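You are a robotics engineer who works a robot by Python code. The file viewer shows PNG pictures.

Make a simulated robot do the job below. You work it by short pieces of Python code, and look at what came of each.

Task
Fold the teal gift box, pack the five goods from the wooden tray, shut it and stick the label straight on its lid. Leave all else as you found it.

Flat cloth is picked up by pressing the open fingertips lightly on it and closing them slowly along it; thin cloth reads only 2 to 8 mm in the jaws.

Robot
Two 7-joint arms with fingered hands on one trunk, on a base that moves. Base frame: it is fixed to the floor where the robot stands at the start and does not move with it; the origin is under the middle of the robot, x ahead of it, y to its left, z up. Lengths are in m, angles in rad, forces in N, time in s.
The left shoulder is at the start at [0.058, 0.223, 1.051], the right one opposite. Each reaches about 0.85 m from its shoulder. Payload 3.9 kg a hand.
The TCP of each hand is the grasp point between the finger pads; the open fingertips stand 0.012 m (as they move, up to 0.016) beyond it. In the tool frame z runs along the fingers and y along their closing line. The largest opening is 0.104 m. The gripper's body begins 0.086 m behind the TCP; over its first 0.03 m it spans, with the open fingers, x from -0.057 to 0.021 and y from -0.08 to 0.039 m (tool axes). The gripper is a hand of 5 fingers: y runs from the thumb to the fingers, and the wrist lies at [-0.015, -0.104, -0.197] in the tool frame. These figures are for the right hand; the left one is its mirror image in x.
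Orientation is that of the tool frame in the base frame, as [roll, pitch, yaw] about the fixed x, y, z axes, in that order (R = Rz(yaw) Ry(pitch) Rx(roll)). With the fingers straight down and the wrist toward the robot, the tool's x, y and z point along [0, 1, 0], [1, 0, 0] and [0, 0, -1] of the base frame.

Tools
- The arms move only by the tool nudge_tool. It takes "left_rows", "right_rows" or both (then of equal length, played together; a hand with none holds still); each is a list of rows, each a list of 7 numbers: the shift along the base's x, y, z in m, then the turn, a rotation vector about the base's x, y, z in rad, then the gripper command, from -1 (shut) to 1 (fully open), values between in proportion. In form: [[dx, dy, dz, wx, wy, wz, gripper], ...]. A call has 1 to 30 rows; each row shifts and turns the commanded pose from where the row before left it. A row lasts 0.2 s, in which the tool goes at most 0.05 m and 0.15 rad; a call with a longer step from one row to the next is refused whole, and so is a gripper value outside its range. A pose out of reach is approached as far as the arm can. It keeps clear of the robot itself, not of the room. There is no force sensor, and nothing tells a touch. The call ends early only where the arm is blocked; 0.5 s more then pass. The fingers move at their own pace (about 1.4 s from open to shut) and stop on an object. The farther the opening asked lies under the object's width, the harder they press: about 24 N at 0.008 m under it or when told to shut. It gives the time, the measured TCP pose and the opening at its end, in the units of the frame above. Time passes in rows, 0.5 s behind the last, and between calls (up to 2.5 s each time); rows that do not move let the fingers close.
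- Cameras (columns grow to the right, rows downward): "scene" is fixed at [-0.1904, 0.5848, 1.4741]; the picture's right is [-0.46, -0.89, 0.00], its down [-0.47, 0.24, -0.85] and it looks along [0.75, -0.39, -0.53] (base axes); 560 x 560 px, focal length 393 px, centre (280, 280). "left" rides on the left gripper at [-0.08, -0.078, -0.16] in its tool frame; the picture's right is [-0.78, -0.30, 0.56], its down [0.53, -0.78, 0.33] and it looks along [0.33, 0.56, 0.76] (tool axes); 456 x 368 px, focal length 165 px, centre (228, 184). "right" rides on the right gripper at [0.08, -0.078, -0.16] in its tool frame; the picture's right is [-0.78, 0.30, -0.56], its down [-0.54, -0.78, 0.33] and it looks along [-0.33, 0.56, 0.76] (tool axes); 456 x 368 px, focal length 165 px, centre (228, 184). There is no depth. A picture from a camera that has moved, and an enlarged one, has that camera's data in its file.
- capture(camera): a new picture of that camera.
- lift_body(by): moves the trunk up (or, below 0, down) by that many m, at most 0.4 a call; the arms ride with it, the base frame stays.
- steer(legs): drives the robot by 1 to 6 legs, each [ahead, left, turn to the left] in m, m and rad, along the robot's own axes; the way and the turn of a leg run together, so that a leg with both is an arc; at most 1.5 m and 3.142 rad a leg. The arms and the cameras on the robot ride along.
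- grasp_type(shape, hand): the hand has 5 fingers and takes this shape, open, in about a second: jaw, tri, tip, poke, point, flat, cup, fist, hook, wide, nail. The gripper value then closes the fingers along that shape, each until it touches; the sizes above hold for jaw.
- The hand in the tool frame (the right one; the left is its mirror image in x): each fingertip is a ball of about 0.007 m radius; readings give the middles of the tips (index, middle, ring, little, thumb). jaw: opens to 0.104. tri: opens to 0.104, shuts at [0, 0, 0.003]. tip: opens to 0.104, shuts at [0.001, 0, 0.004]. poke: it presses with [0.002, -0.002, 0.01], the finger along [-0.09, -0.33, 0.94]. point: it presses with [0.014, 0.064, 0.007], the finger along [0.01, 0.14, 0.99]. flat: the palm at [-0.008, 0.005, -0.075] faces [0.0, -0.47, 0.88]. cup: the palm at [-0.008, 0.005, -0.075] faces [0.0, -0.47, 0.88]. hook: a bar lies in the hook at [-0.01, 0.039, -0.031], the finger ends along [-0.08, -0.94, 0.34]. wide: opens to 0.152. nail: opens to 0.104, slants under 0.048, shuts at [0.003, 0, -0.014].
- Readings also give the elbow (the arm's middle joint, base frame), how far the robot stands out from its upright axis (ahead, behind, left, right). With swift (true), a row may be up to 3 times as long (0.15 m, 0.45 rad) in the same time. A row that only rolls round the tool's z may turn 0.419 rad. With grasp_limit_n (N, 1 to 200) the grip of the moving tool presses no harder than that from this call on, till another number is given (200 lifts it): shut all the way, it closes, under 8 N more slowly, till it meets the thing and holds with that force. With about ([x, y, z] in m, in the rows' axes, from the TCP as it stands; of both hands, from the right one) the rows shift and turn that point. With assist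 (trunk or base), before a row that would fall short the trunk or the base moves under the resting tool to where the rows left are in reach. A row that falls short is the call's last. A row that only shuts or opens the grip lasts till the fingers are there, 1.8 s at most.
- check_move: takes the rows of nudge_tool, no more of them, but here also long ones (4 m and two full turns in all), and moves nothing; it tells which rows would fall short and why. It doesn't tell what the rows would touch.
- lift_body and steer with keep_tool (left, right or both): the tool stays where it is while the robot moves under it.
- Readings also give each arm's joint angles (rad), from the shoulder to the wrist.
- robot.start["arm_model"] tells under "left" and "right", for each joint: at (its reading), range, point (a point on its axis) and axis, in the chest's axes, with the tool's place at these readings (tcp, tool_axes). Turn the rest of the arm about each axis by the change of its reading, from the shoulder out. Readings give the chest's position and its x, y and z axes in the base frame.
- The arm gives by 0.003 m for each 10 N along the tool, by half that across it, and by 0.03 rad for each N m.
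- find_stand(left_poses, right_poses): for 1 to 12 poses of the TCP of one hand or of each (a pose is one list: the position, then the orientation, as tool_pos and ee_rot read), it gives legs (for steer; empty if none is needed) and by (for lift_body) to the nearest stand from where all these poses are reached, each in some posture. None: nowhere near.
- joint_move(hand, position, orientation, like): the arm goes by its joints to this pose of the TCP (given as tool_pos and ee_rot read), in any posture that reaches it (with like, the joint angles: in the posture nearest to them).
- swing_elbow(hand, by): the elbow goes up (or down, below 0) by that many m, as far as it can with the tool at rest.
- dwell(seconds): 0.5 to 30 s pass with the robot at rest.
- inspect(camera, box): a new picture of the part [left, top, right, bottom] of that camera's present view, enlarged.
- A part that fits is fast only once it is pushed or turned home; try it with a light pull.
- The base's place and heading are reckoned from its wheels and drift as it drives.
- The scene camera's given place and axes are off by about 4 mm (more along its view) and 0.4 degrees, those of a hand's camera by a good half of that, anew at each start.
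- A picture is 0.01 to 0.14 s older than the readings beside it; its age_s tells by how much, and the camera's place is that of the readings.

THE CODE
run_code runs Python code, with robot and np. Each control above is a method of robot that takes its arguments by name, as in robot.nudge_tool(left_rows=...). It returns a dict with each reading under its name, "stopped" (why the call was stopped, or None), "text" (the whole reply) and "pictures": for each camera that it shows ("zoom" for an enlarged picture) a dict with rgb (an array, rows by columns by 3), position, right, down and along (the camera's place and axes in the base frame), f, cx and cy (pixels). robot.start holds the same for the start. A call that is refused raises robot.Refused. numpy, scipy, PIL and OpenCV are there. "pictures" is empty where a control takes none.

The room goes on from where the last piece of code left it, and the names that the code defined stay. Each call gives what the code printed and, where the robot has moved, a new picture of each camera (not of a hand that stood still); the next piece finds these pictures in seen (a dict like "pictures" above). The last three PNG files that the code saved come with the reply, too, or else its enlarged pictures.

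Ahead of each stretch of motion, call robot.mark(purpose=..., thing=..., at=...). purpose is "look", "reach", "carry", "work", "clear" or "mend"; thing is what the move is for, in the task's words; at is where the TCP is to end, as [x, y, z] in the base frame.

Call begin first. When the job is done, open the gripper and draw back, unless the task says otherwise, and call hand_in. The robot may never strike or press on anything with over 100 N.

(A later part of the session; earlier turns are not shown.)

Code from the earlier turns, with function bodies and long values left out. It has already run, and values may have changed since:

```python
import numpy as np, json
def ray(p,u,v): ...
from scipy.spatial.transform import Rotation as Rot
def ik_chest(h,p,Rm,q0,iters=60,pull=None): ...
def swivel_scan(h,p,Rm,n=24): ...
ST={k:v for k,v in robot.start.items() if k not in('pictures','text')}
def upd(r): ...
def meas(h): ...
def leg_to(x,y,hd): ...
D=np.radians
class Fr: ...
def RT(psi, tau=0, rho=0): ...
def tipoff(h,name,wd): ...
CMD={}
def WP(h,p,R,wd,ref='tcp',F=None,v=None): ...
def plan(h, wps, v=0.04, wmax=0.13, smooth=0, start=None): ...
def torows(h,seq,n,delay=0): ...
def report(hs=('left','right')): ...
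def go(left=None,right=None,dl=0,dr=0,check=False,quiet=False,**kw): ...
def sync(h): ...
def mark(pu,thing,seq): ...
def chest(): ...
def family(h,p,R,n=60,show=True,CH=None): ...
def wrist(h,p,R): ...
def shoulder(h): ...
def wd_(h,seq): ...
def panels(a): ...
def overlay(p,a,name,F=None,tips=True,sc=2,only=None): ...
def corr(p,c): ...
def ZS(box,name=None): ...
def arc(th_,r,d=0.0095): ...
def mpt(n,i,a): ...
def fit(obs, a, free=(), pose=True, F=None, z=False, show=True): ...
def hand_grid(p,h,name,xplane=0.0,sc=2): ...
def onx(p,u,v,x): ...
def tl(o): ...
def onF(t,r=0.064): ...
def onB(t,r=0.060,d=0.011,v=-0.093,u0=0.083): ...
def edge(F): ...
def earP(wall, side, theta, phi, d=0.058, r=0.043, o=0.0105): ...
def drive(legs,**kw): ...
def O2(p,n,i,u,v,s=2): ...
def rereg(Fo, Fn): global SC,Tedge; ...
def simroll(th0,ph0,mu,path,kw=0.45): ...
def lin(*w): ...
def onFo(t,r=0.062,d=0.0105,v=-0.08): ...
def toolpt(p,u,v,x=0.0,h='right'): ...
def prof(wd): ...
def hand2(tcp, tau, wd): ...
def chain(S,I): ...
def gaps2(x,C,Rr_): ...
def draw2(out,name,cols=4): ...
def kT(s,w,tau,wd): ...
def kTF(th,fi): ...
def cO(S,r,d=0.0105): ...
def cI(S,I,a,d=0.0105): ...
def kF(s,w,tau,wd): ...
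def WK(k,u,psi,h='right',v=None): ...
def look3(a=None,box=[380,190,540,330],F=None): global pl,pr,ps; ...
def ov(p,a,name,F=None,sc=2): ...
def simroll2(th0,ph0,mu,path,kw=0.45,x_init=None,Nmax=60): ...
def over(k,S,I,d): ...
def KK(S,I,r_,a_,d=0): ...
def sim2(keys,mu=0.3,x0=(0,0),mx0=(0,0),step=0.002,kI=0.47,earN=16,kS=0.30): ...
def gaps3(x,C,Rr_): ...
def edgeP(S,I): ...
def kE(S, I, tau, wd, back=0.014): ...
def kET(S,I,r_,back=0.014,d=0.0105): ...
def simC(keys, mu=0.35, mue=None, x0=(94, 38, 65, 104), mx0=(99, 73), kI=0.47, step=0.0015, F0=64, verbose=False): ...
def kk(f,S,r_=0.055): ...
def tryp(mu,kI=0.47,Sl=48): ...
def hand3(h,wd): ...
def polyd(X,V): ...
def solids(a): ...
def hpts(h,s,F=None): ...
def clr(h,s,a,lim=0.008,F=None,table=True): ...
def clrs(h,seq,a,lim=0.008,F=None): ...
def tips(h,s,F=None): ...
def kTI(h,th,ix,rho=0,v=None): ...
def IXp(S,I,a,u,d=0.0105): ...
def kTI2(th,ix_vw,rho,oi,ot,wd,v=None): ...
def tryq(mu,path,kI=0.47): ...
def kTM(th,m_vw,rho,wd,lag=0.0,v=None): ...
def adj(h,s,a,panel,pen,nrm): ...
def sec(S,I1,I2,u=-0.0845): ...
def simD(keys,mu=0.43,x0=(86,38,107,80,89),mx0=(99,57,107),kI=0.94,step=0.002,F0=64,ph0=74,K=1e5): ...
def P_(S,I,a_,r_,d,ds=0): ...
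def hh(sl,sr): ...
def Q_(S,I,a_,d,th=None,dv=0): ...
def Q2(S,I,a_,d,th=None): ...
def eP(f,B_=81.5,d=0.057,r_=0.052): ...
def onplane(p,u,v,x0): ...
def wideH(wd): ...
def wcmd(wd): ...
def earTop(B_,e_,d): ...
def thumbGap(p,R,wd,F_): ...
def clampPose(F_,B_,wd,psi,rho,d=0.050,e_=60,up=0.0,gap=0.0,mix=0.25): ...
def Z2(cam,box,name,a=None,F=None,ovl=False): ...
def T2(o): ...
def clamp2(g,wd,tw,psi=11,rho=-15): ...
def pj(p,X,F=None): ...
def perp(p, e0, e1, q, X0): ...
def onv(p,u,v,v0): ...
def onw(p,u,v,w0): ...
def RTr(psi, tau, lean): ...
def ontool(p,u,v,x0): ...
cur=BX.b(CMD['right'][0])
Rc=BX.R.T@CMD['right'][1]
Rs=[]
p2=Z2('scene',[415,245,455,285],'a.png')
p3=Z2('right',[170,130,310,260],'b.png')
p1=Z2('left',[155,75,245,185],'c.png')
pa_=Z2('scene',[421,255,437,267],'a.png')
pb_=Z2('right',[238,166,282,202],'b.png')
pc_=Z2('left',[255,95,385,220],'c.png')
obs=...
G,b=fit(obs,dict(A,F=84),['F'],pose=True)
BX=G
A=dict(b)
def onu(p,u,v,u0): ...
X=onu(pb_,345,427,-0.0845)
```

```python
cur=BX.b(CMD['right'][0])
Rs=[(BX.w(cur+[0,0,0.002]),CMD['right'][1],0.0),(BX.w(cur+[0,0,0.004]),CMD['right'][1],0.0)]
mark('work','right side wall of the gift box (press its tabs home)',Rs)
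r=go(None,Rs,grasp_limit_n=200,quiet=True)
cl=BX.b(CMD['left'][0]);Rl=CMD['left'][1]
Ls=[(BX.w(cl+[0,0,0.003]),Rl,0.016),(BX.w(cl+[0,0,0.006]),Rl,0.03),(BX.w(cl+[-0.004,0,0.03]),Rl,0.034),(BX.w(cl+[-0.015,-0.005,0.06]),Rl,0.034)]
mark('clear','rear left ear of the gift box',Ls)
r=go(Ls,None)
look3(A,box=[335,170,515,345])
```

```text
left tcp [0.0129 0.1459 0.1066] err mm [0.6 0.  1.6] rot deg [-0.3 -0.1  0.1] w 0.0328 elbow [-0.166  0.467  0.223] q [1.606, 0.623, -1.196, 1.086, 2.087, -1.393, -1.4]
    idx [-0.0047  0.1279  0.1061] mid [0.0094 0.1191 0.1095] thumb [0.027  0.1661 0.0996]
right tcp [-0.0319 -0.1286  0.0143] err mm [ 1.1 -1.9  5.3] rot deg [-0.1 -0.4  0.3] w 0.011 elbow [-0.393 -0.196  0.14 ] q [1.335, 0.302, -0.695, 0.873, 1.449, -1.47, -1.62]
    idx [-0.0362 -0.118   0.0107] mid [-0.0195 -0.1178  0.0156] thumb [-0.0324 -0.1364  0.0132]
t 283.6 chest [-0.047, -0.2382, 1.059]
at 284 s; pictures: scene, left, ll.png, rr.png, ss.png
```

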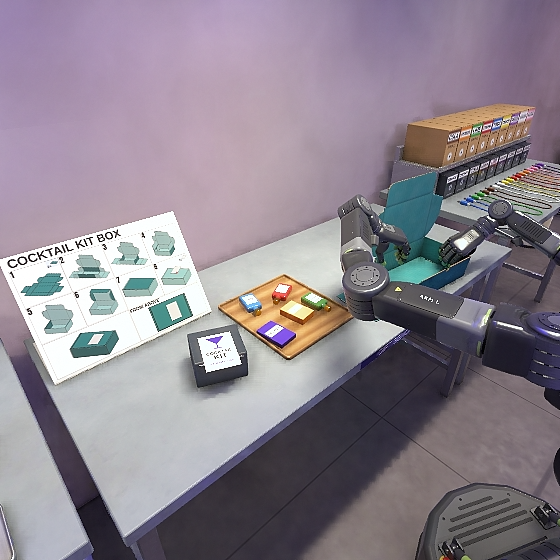

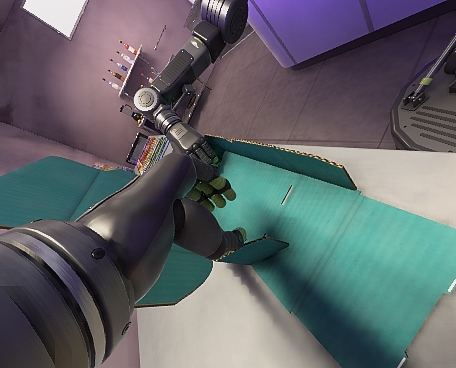

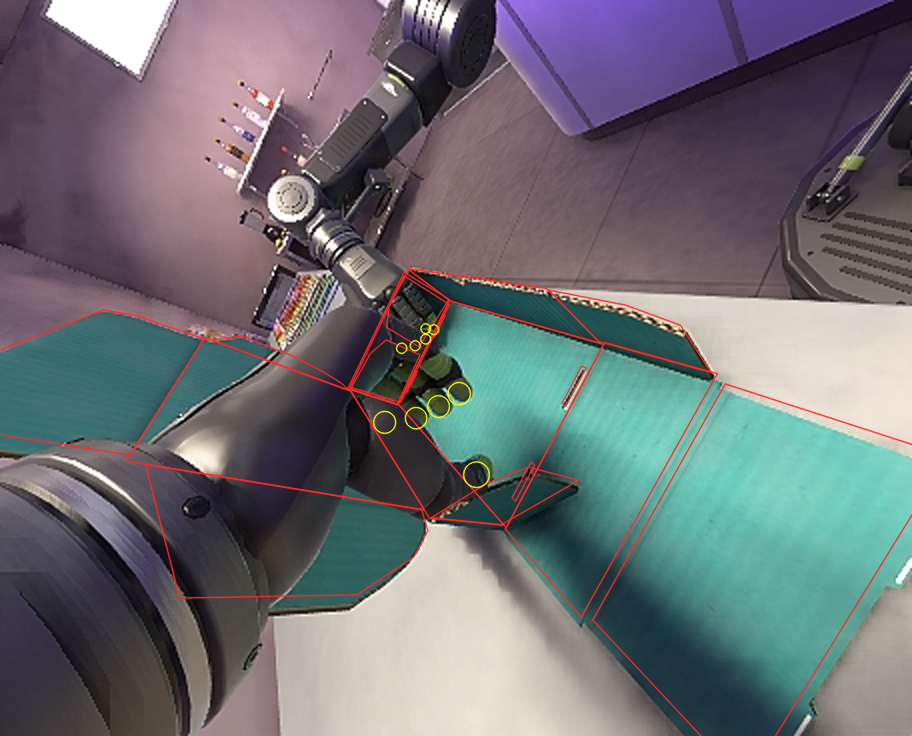

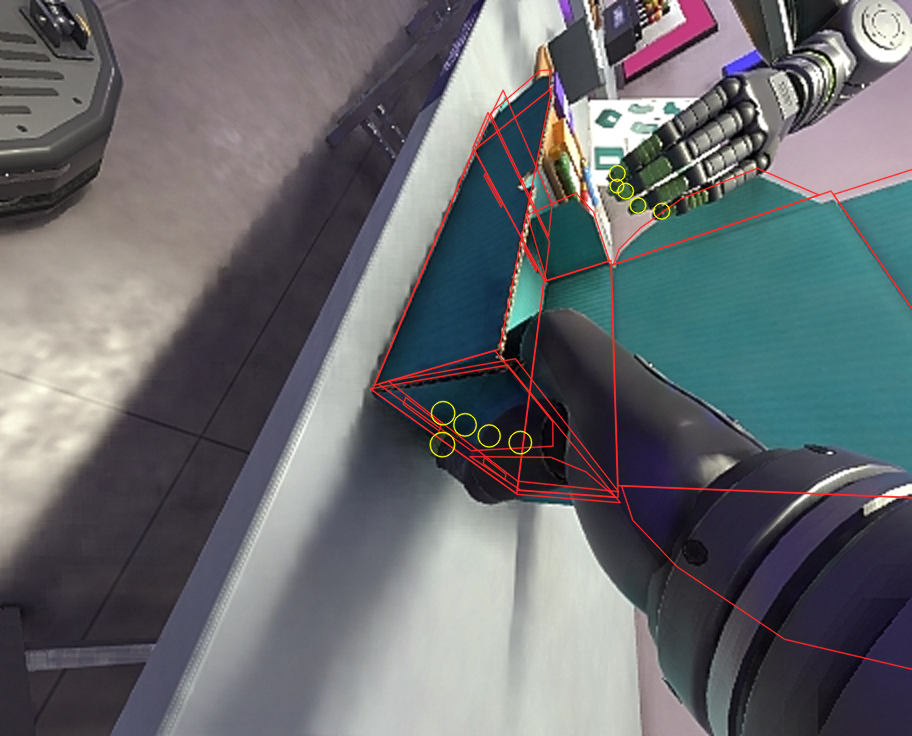

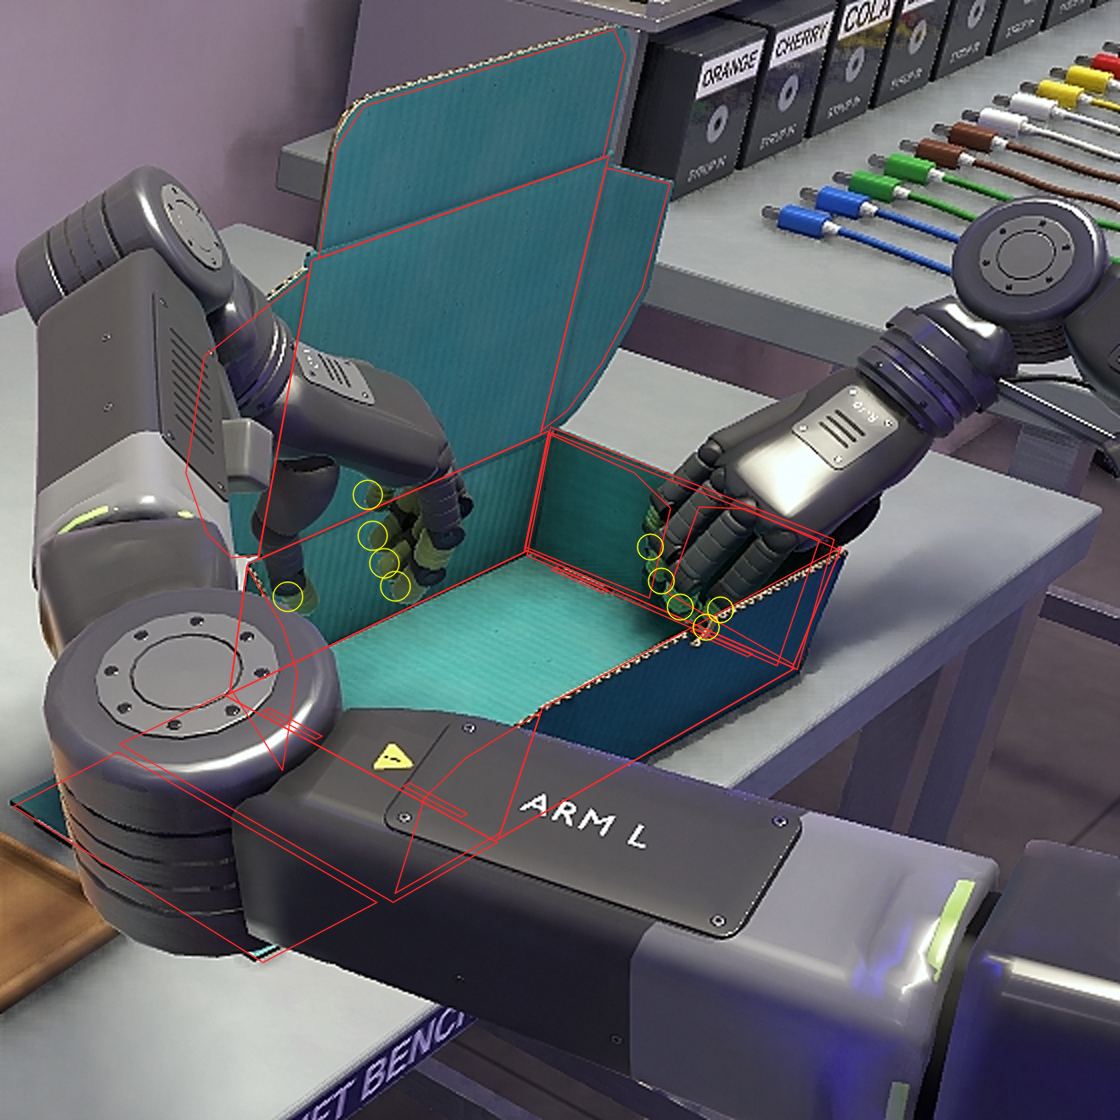

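```python
pa_=Z2('scene',[415,247,445,277],'a.png')
pb_=Z2('right',[238,166,282,202],'b.png')
sR=(meas('right')[0],meas('right')[1],0.009)
for psi,tau,rho,v_ in((-30,25,-10,-0.075),(-15,25,-15,-0.075),(0,25,-20,-0.075),(-30,35,0,-0.075),(-45,30,0,-0.075),(-15,35,-15,-0.08)):
    s=WP('left',[-0.0985,v_,0.062],RT(psi,tau,rho),0.0,ref='index')[:3]
    print(psi,tau,rho,np.round(np.linalg.norm(wrist('left',s[0],s[1])-shoulder('left')),3),hh(s,sR),clr('left',s,A,0.012),np.round(BX.b(wrist('left',s[0],s[1])),3))
print(np.round(BX.b(wrist('right',*meas('right'))),3),np.round(BX.b(shoulder('left')),3))
```

```text
-30 25 -10 0.432 (np.float64(0.027), np.str_('index'), np.str_('index')) {'thumb-F': 9, 'index-F': -4, 'ring-F': 0, 'little-F': 4, 'middle-F': -8} [-0.237  0.056  0.191]
-15 25 -15 0.443 (np.float64(0.029), np.str_('index'), np.str_('index')) {'thumb-F': 12, 'index-F': -4, 'ring-F': -8, 'little-F': -8, 'middle-F': -9} [-0.263  0.026  0.187]
0 25 -20 0.465 (np.float64(0.031), np.str_('index'), np.str_('index')) {'middle-F': -8, 'index-F': -3, 'ring-F': -7, 'little-F': 0} [-0.283 -0.009  0.182]
-30 35 0 0.429 (np.float64(0.029), np.str_('index'), np.str_('index')) {'thumb-F': 8, 'index-F': 0, 'ring-F': 0, 'little-F': 2, 'middle-F': -8} [-0.266  0.046  0.163]
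-45 30 0 0.424 (np.float64(0.027), np.str_('middle'), np.str_('index')) {'middle-F': -4, 'thumb-F': 5, 'ring-F': 7, 'index-F': -1} [-0.222  0.078  0.18 ]
-15 35 -15 0.446 (np.float64(0.028), np.str_('index'), np.str_('index')) {'thumb-F': 11, 'index-F': -1, 'ring-F': -9, 'little-F': -8, 'middle-F': -9} [-0.285  0.018  0.154]
[-0.096 -0.234  0.201] [-0.484  0.405  0.253]
at 284 s; pictures: a.png, b.png
```

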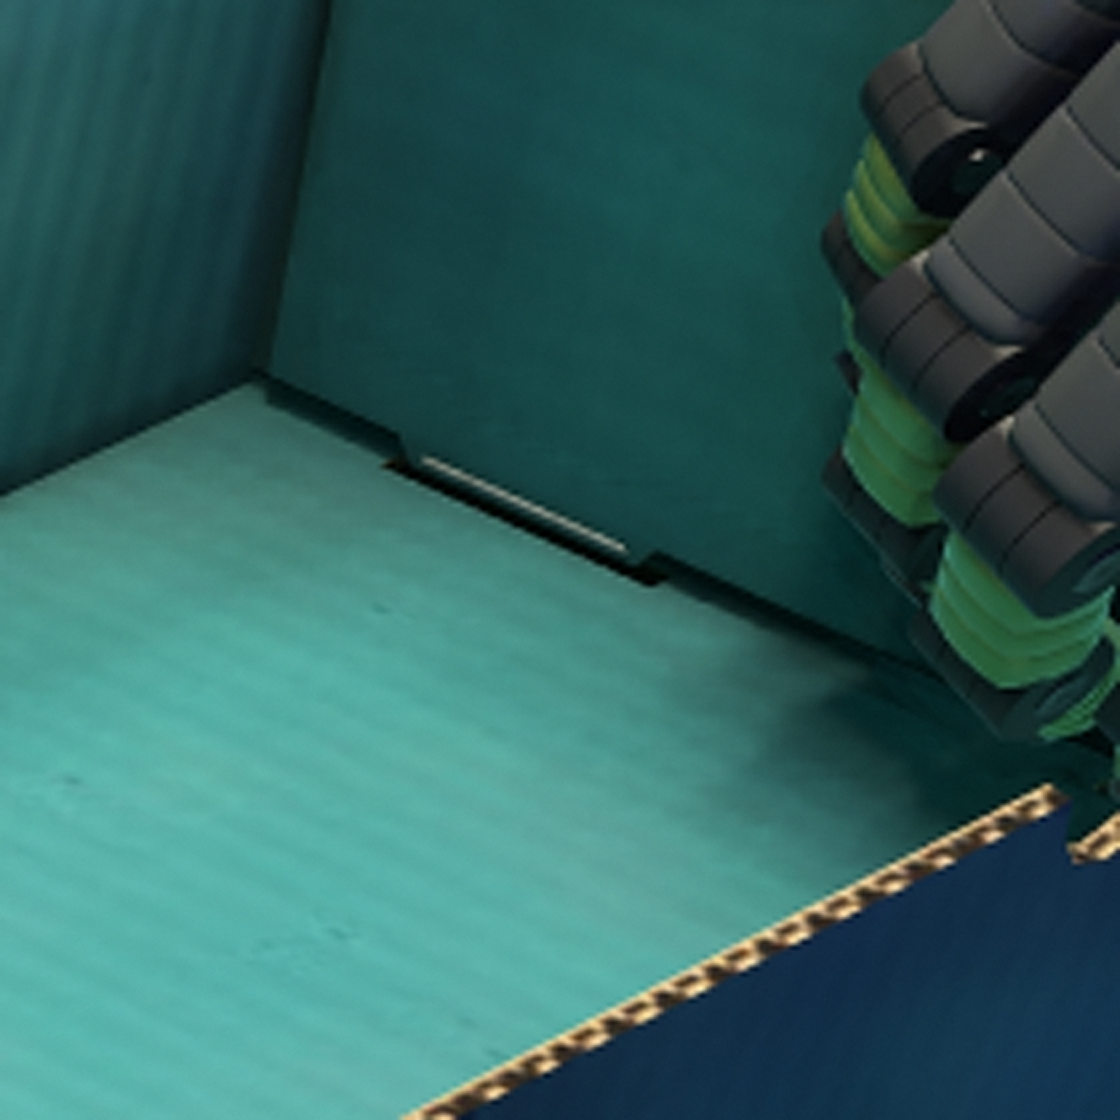

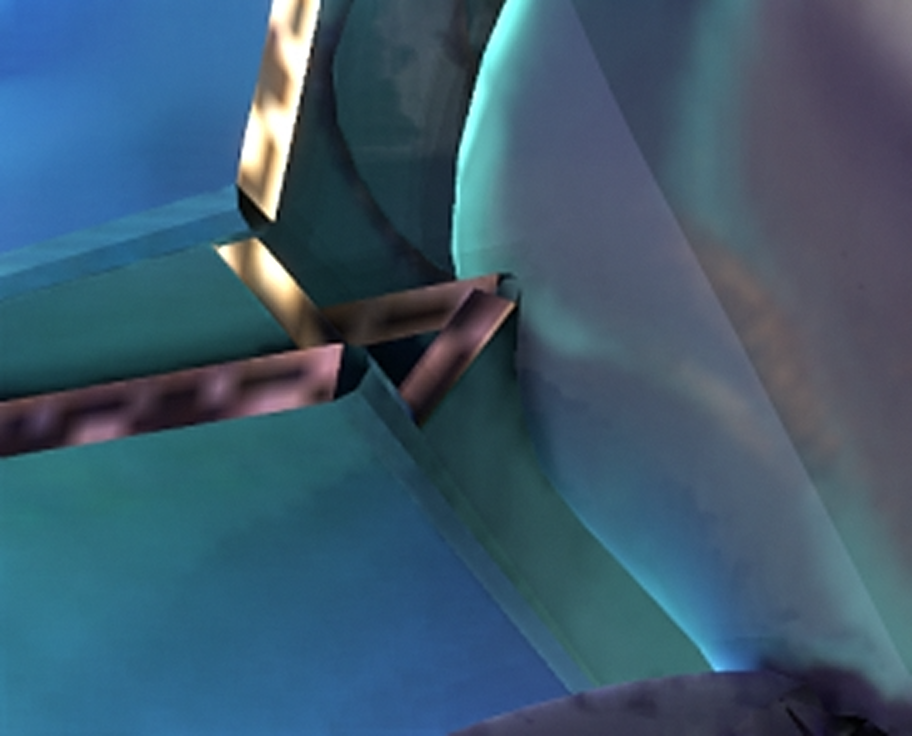

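```python
Rp=RT(-30,42,0)
La=plan('left',[WP('left',[-0.03,0.10,0.122],RT(-88,18,9),0.015),WP('left',[-0.105,0.0,0.118],RT(-48,34,3),0.0),WP('left',[-0.122,-0.062,0.085],Rp,0.0,ref='middle'),WP('left',[-0.106,-0.075,0.063],Rp,0.0,ref='middle',v=0.02)],v=0.04,smooth=1)
clrs('left',La,A,0.012)
Lb=[WP('left',[u_,-0.075,0.063],Rp,0.0,ref='middle')[:3] for u_ in (-0.099,-0.094,-0.0885)]
print([hh(s,sR) for s in La[-3:]+Lb[-1:]])
r=go(La+Lb,None,check=True)
if 'every row' in r['text']:
    mark('reach','front wall of the gift box',La);r=go(La,None,quiet=True)
    mark('work','front wall of the gift box',Lb);r=go(Lb,None)
    pb_=Z2('right',[238,166,282,202],'a.png')
    p1=Z2('left',[120,60,400,280],'b.png')
    pa_=Z2('scene',[380,215,500,335],'c.png')
```

```text
0 [0.003 0.136 0.109] 0.54 {}
1 [-0.006  0.126  0.112] 0.519 {}
2 [-0.016  0.116  0.116] 0.497 {}
3 [-0.025  0.105  0.119] 0.475 {}
4 [-0.036  0.092  0.121] 0.451 {}
5 [-0.048  0.076  0.121] 0.427 {}
6 [-0.061  0.059  0.12 ] 0.405 {}
7 [-0.073  0.043  0.12 ] 0.386 {}
8 [-0.086  0.026  0.119] 0.371 {}
9 [-0.098  0.009  0.117] 0.363 {}
10 [-0.109 -0.012  0.111] 0.363 {}
11 [-0.12  -0.034  0.1  ] 0.375 {}
12 [-0.127 -0.056  0.088] 0.395 {}
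13 [-0.126 -0.071  0.075] 0.415 {'ring-F': 7, 'little-F': 9}
14 [-0.118 -0.081  0.061] 0.43 {'middle-F': 6, 'ring-F': -1, 'little-F': -1}
[(np.float64(0.051), np.str_('index'), np.str_('index')), (np.float64(0.044), np.str_('middle'), np.str_('index')), (np.float64(0.032), np.str_('middle'), np.str_('index')), (np.float64(0.021), np.str_('index'), np.str_('index'))]
18 rows: every row is in reach
left fingertips at the last pose, as now bent (base frame): [[0.51, -0.447, 0.876], [0.516, -0.431, 0.876], [0.519, -0.416, 0.879], [0.518, -0.399, 0.889], [0.477, -0.429, 0.844]]
left tcp [-0.1052 -0.0809  0.0657] err mm [-4.4 -0.3  4.4] rot deg [-0.2 -0.3 -0. ] w 0.0 elbow [-0.201  0.328  0.108] q [1.265, 0.15, -1.424, 1.756, -0.232, -1.405, 1.389]
    idx [-0.1037 -0.0916  0.0657] mid [-0.0965 -0.0728  0.065 ] thumb [-0.1044 -0.0815  0.0673]
right tcp [-0.0314 -0.1287  0.0153] err mm [ 1.6 -2.1  6.3] rot deg [-0.  -0.6 -0.1] w 0.0109 elbow [-0.393 -0.198  0.143] q [1.339, 0.297, -0.695, 0.86, 1.449, -1.466, -1.623]
    idx [-0.0334 -0.1169  0.0111] mid [-0.0192 -0.1181  0.0168] thumb [-0.0334 -0.1367  0.014 ]
t 288.5 chest [-0.0486, -0.2383, 1.058]
at 288 s; pictures: scene, left, a.png, b.png, c.png
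```

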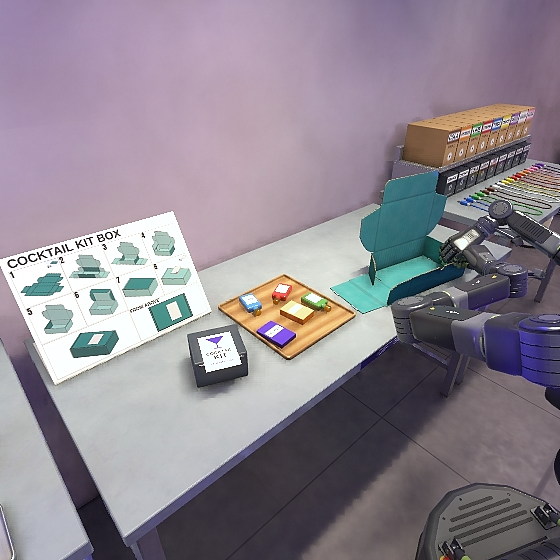

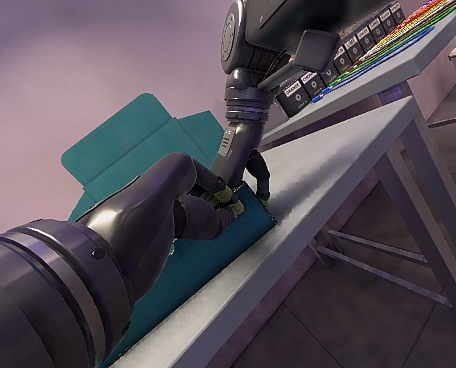

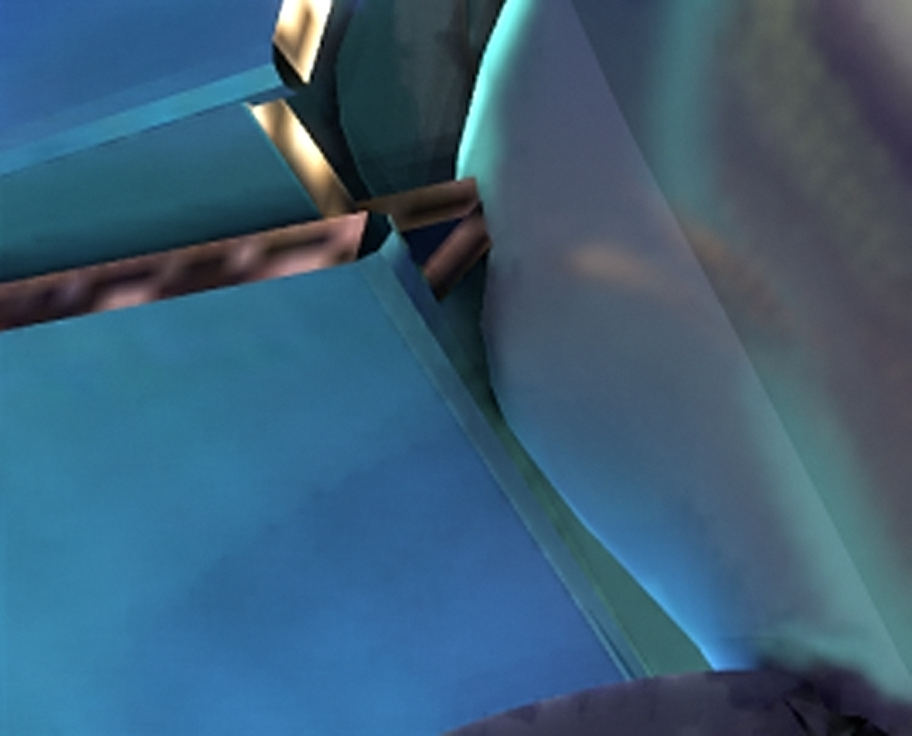

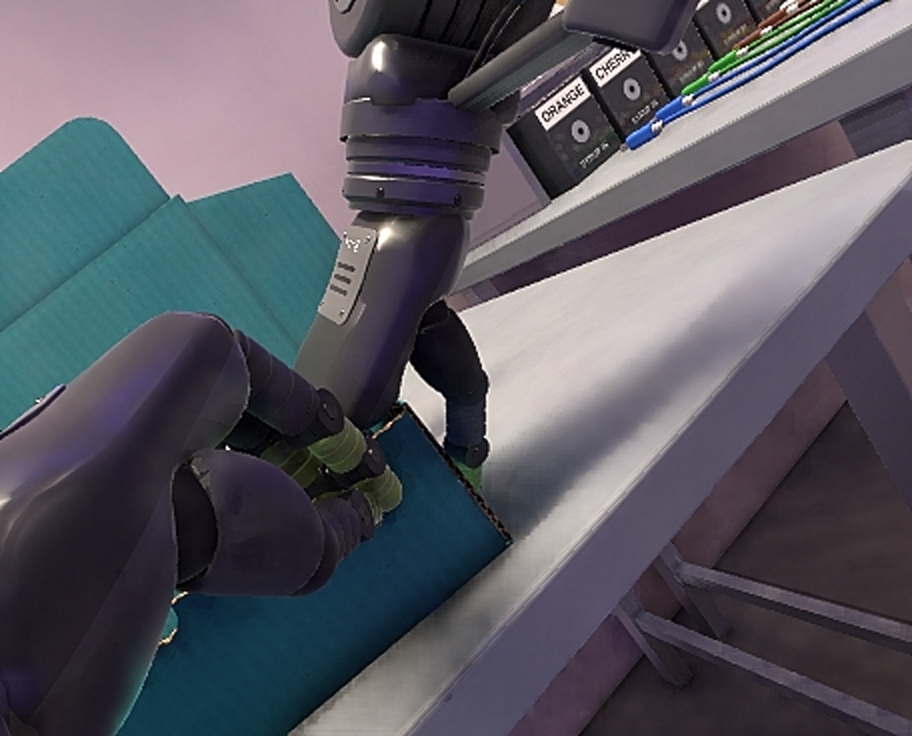

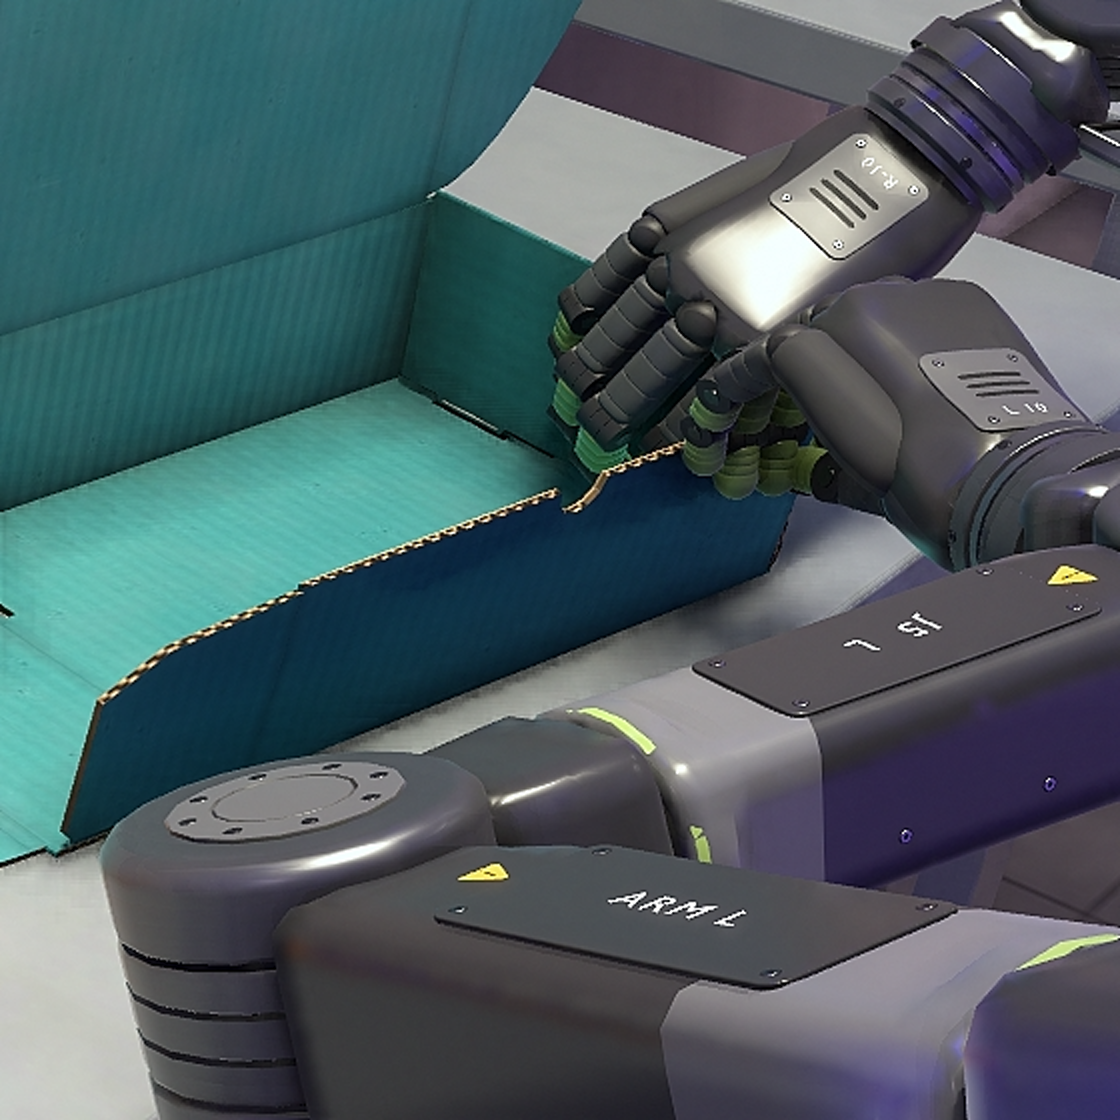

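```python
ps=ZS([320,165,500,345]);overlay(ps,A,'ss.png')
p3=Z2('right',[170,130,310,260],'b.png')
p4=Z2('scene',[325,255,405,335],'a.png')
```

```text
at 288 s; pictures: ss.png, b.png, a.png
```

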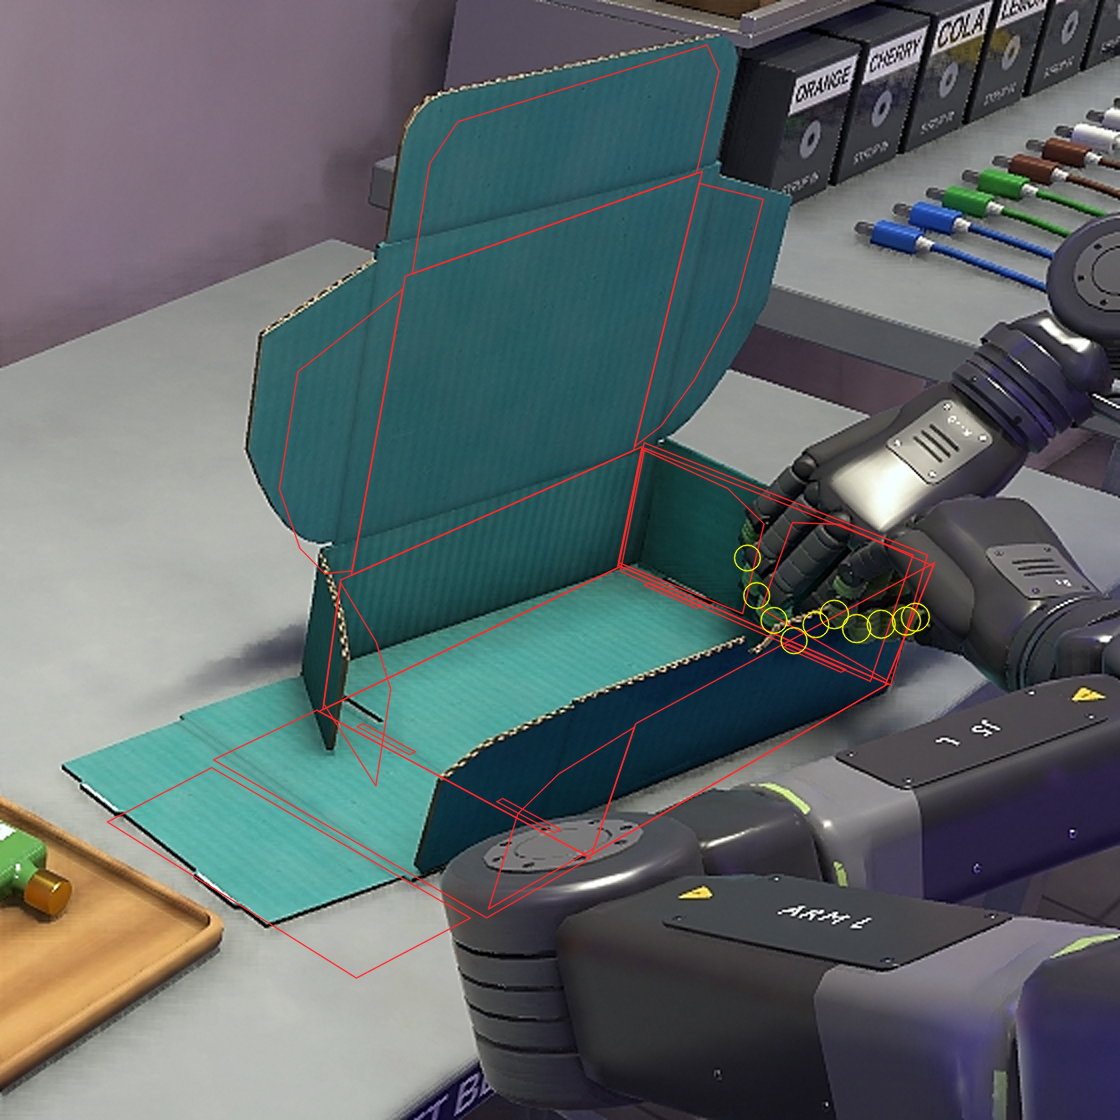

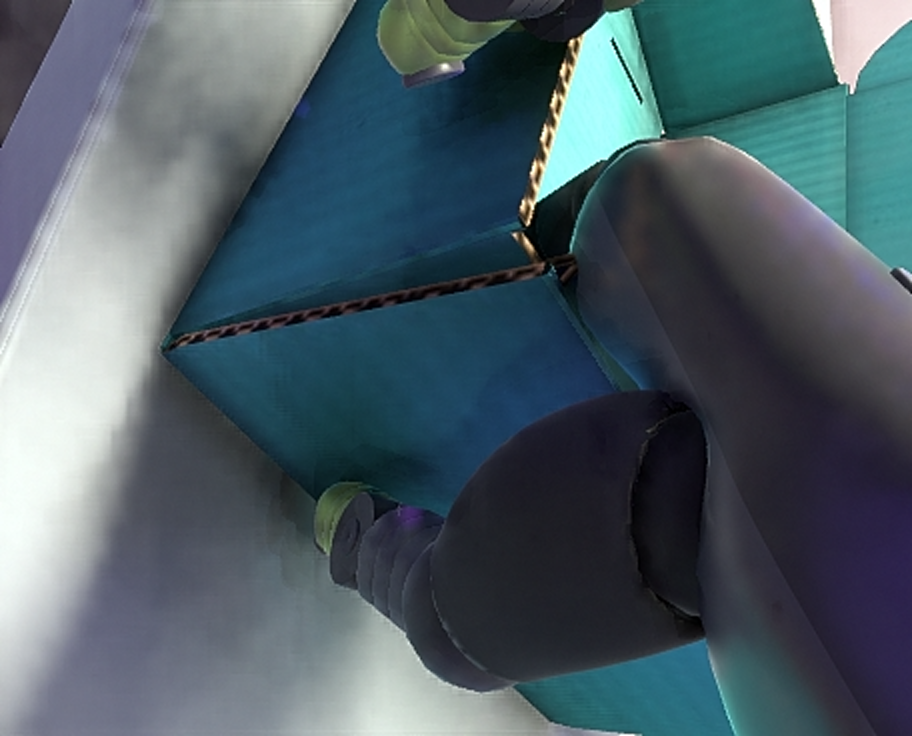

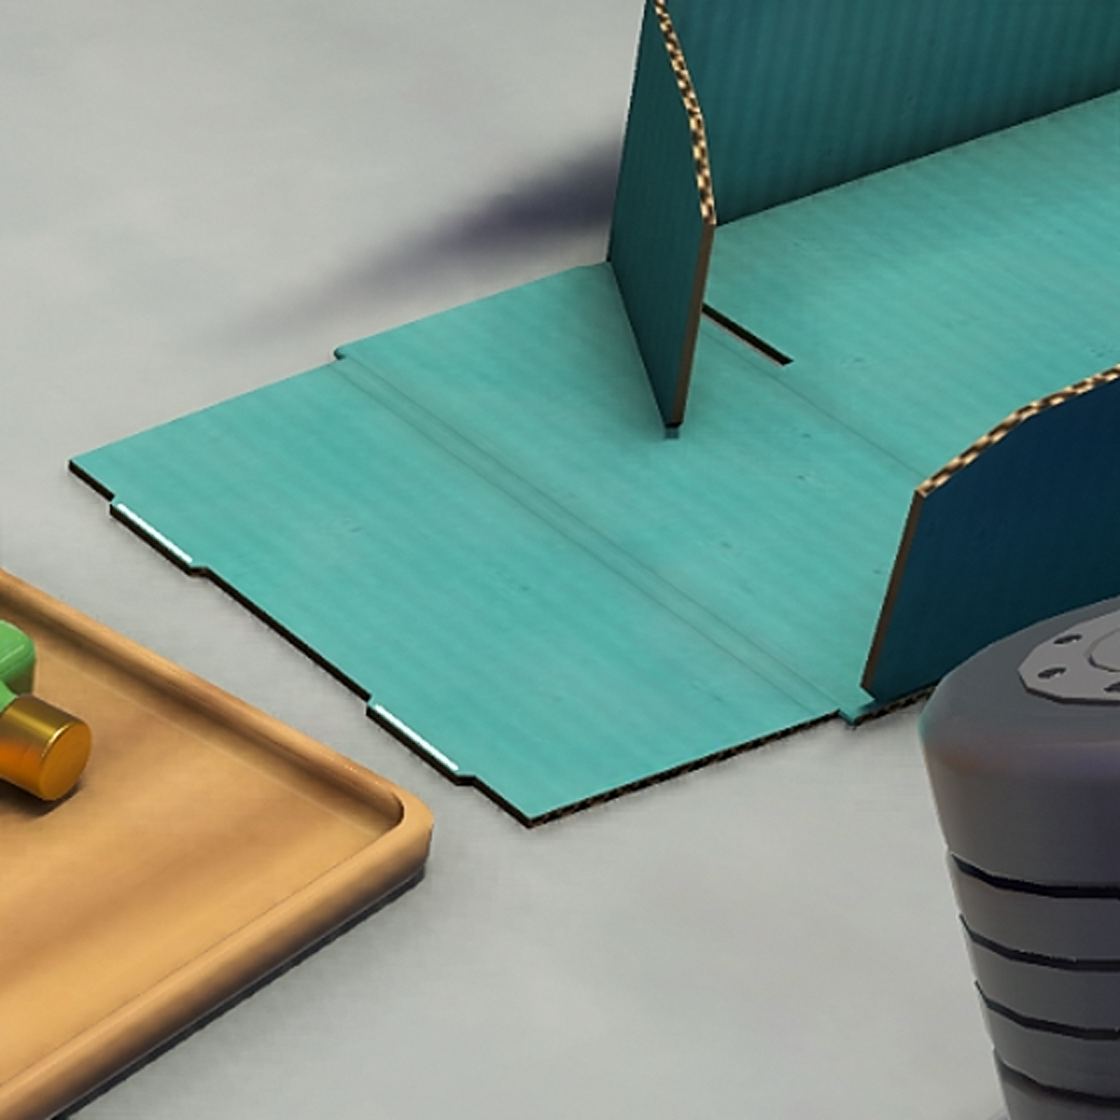

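```python
obs=[O2(p4,'IL',2,69,459),O2(p4,'IL',1,529,819),O2(p4,'SL',1,856,717),O2(p4,'SL',2,334,349),O2(p4,'slotL1',0,793,361),O2(p4,'eBL',2,716,222),O2(p4,'eBL',1,683,424),O2(p4,'eFL',2,917,491),O2(p4,'eFL',1,862,685),
 O2(ps,'lid',2,381,244),O2(ps,'fL',4,262,335),O2(ps,'fR',4,790,194),O2(ps,'lid',3,721,162),O2(ps,'lid',1,332,543),O2(p3,'SR',0,172,343),O2(p3,'SR',1,545,267),O2(p3,'F',3,529,224),O2(pa_,'slotR1',0,502,441),O2(pa_,'F',0,770,570)]
G,b=fit(obs,dict(A),['B','F','eBL','lid'],pose=True)
BX=G;A=dict(b);report();print(edge(BX))
Rc=BX.R.T@CMD['right'][1];print(np.round(Rc,3))
```

```text
shift [ 0.0151 -0.007   0.    ] turn -7.14 heading 3.02 {'B': np.float64(90.9), 'F': np.float64(85.4), 'eBL': np.float64(60.2), 'lid': np.float64(0.3)} res mm [ 0.4 -0.   0.5 -0.6 -0.1 -0.7  0.9 -0.6 -0.3 -0.5  0.1 -1.3 -0.1  0.9
 -0.4 -2.  -0.2  1.9 -1.2  2.2 -0.1  0.4  1.1  1.4 -1.7  1.   0.3  0.7
 -4.8 -0.4 -2.4 -0.1 -2.4  0.3 -0.8 -1.2 -3.7 -1.8]
left tcp [-0.1102 -0.0883  0.0657] err mm [-4.3 -0.8  4.4] rot deg [-0.1 -0.3 -0. ] w 0.0 elbow [-0.256  0.305  0.108] q [1.265, 0.15, -1.424, 1.756, -0.232, -1.405, 1.389]
    idx [-0.1074 -0.0987  0.0657] mid [-0.1026 -0.0792  0.065 ] thumb [-0.1094 -0.0887  0.0673]
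right tcp [-0.031  -0.1266  0.0153] err mm [ 1.8 -1.8  6.3] rot deg [ 0.  -0.6 -0.1] w 0.0109 elbow [-0.382 -0.241  0.143] q [1.339, 0.297, -0.695, 0.86, 1.449, -1.466, -1.623]
    idx [-0.0345 -0.1151  0.0111] mid [-0.0202 -0.1145  0.0168] thumb [-0.032  -0.1347  0.014 ]
t 288.5 chest [-0.0486, -0.2383, 1.058]
(np.float64(-0.1400104330373152), np.float64(-0.20014743901423335))
[[-0.939 -0.036  0.341]
 [-0.023  0.999  0.042]
 [-0.342  0.032 -0.939]]
at 288 s; pictures: none, as the robot has not moved
```

```python
cur=BX.b(CMD['right'][0]);Rr=CMD['right'][1]
cl=BX.b(CMD['left'][0]);Rl=CMD['left'][1]
Ls=[(BX.w(cl+[-0.004,0,0.002]),Rl,0.0),(BX.w(cl+[-0.008,0,0.004]),Rl,0.0)]
Rs=[(BX.w([cur[0]+0.001,v_,w_]),Rr,wd) for v_,w_,wd in ((-0.125,0.014,0.012),(-0.122,0.021,0.022),(-0.117,0.028,0.031),(-0.1125,0.032,0.038))]
mark('mend','right side wall of the gift box',Rs)
r=go(Ls,Rs,dr=1)
print(ST['right_fingertips'])
ps=ZS([320,165,500,345]);overlay(ps,dict(A,IR=153),'ss.png')
pb_=Z2('right',[225,166,285,216],'a.png')
```

```text
left tcp [-0.1152 -0.0891  0.0675] err mm [-1.3 -1.7  2.2] rot deg [ 0.  -0.1 -0.1] w 0.0 elbow [-0.257  0.306  0.104] q [1.264, 0.15, -1.421, 1.782, -0.232, -1.431, 1.379]
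    idx [-0.1124 -0.0995  0.0674] mid [-0.1076 -0.0801  0.0668] thumb [-0.1127 -0.0902  0.0691]
right tcp [-0.0342 -0.114   0.0332] err mm [-2.3 -1.5  1.2] rot deg [ 0.1 -0.2  0. ] w 0.0457 elbow [-0.379 -0.238  0.149] q [1.351, 0.291, -0.695, 0.916, 1.44, -1.485, -1.55]
    idx [-0.0399 -0.0796  0.0297] mid [-0.0227 -0.0869  0.0353] thumb [-0.032  -0.1475  0.0304]
t 289.9 chest [-0.0459, -0.2403, 1.058]
[[0.0058, 0.0344, 0.0028], [-0.0121, 0.0267, 0.0032], [-0.0267, 0.0259, 0.0007], [-0.0421, 0.0279, -0.0119], [-0.0003, -0.0336, 0.0019]]
at 291 s; pictures: scene, right, left, ss.png, a.png
```

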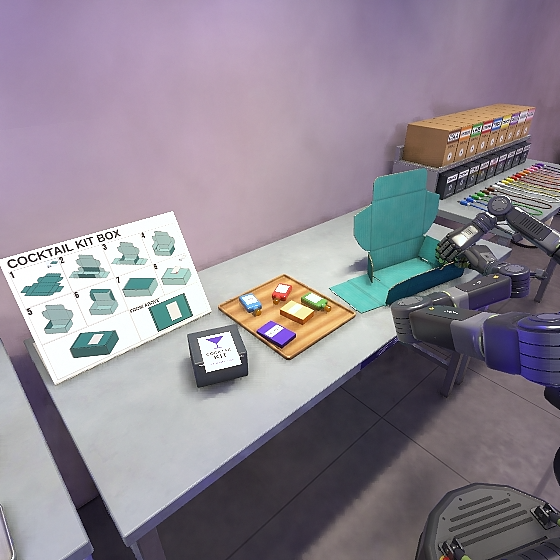

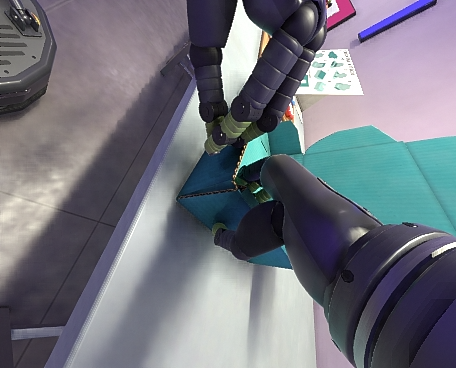

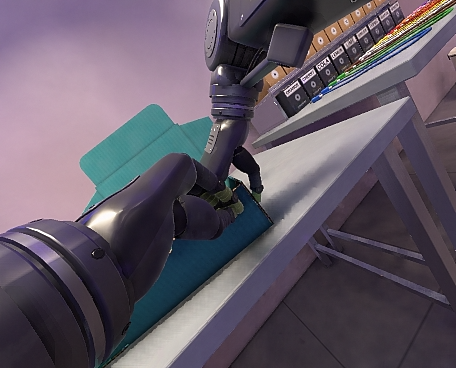

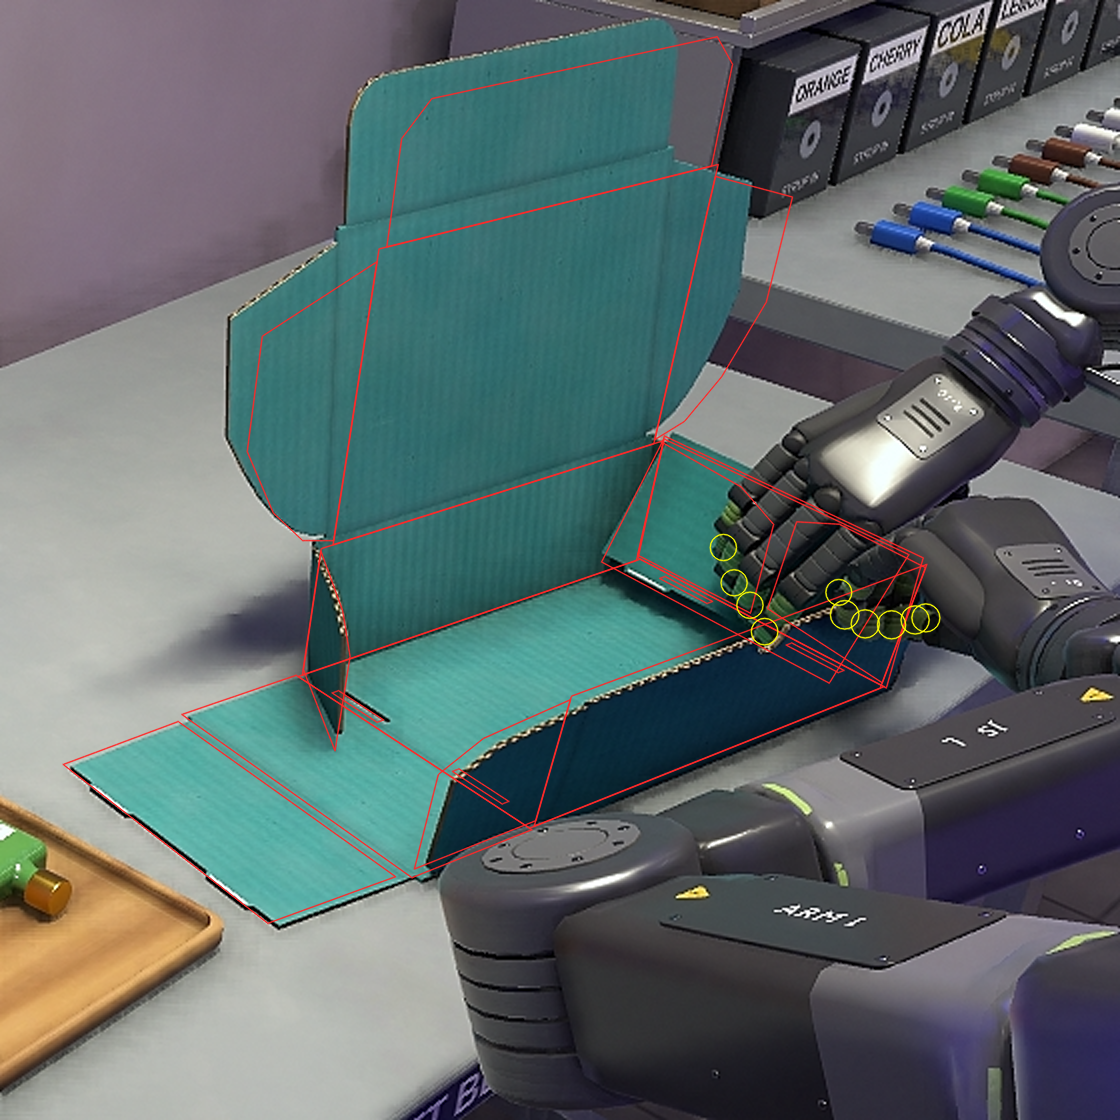

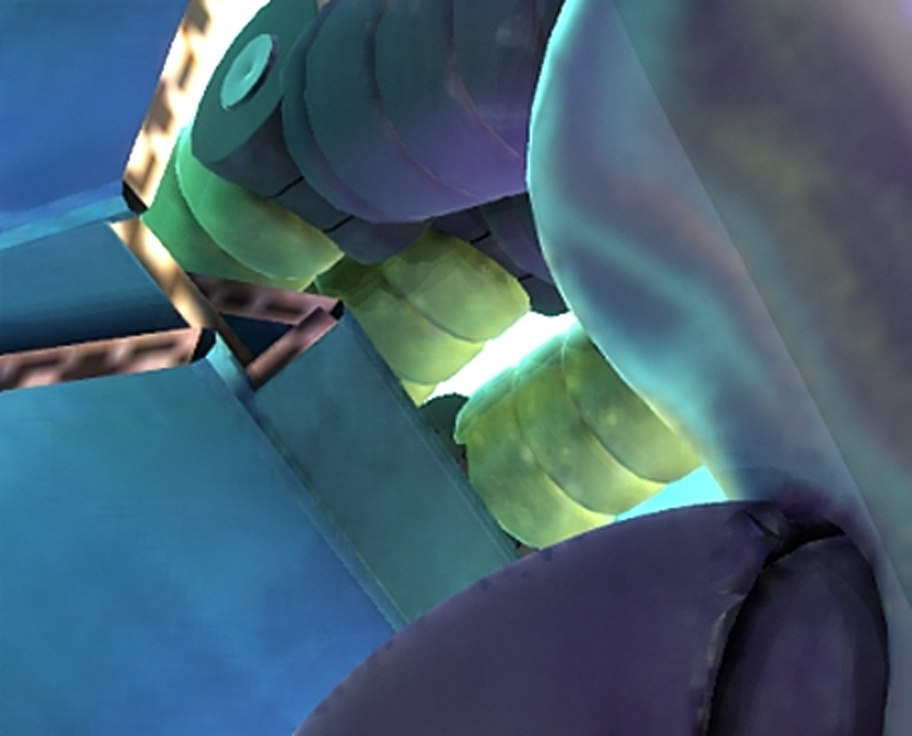

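```python
p4=Z2('scene',[325,255,405,335],'a.png')
p3=Z2('right',[160,130,310,270],'b.png')
p5=Z2('scene',[410,230,480,300],'c.png')
```

```text
at 291 s; pictures: a.png, b.png, c.png
```

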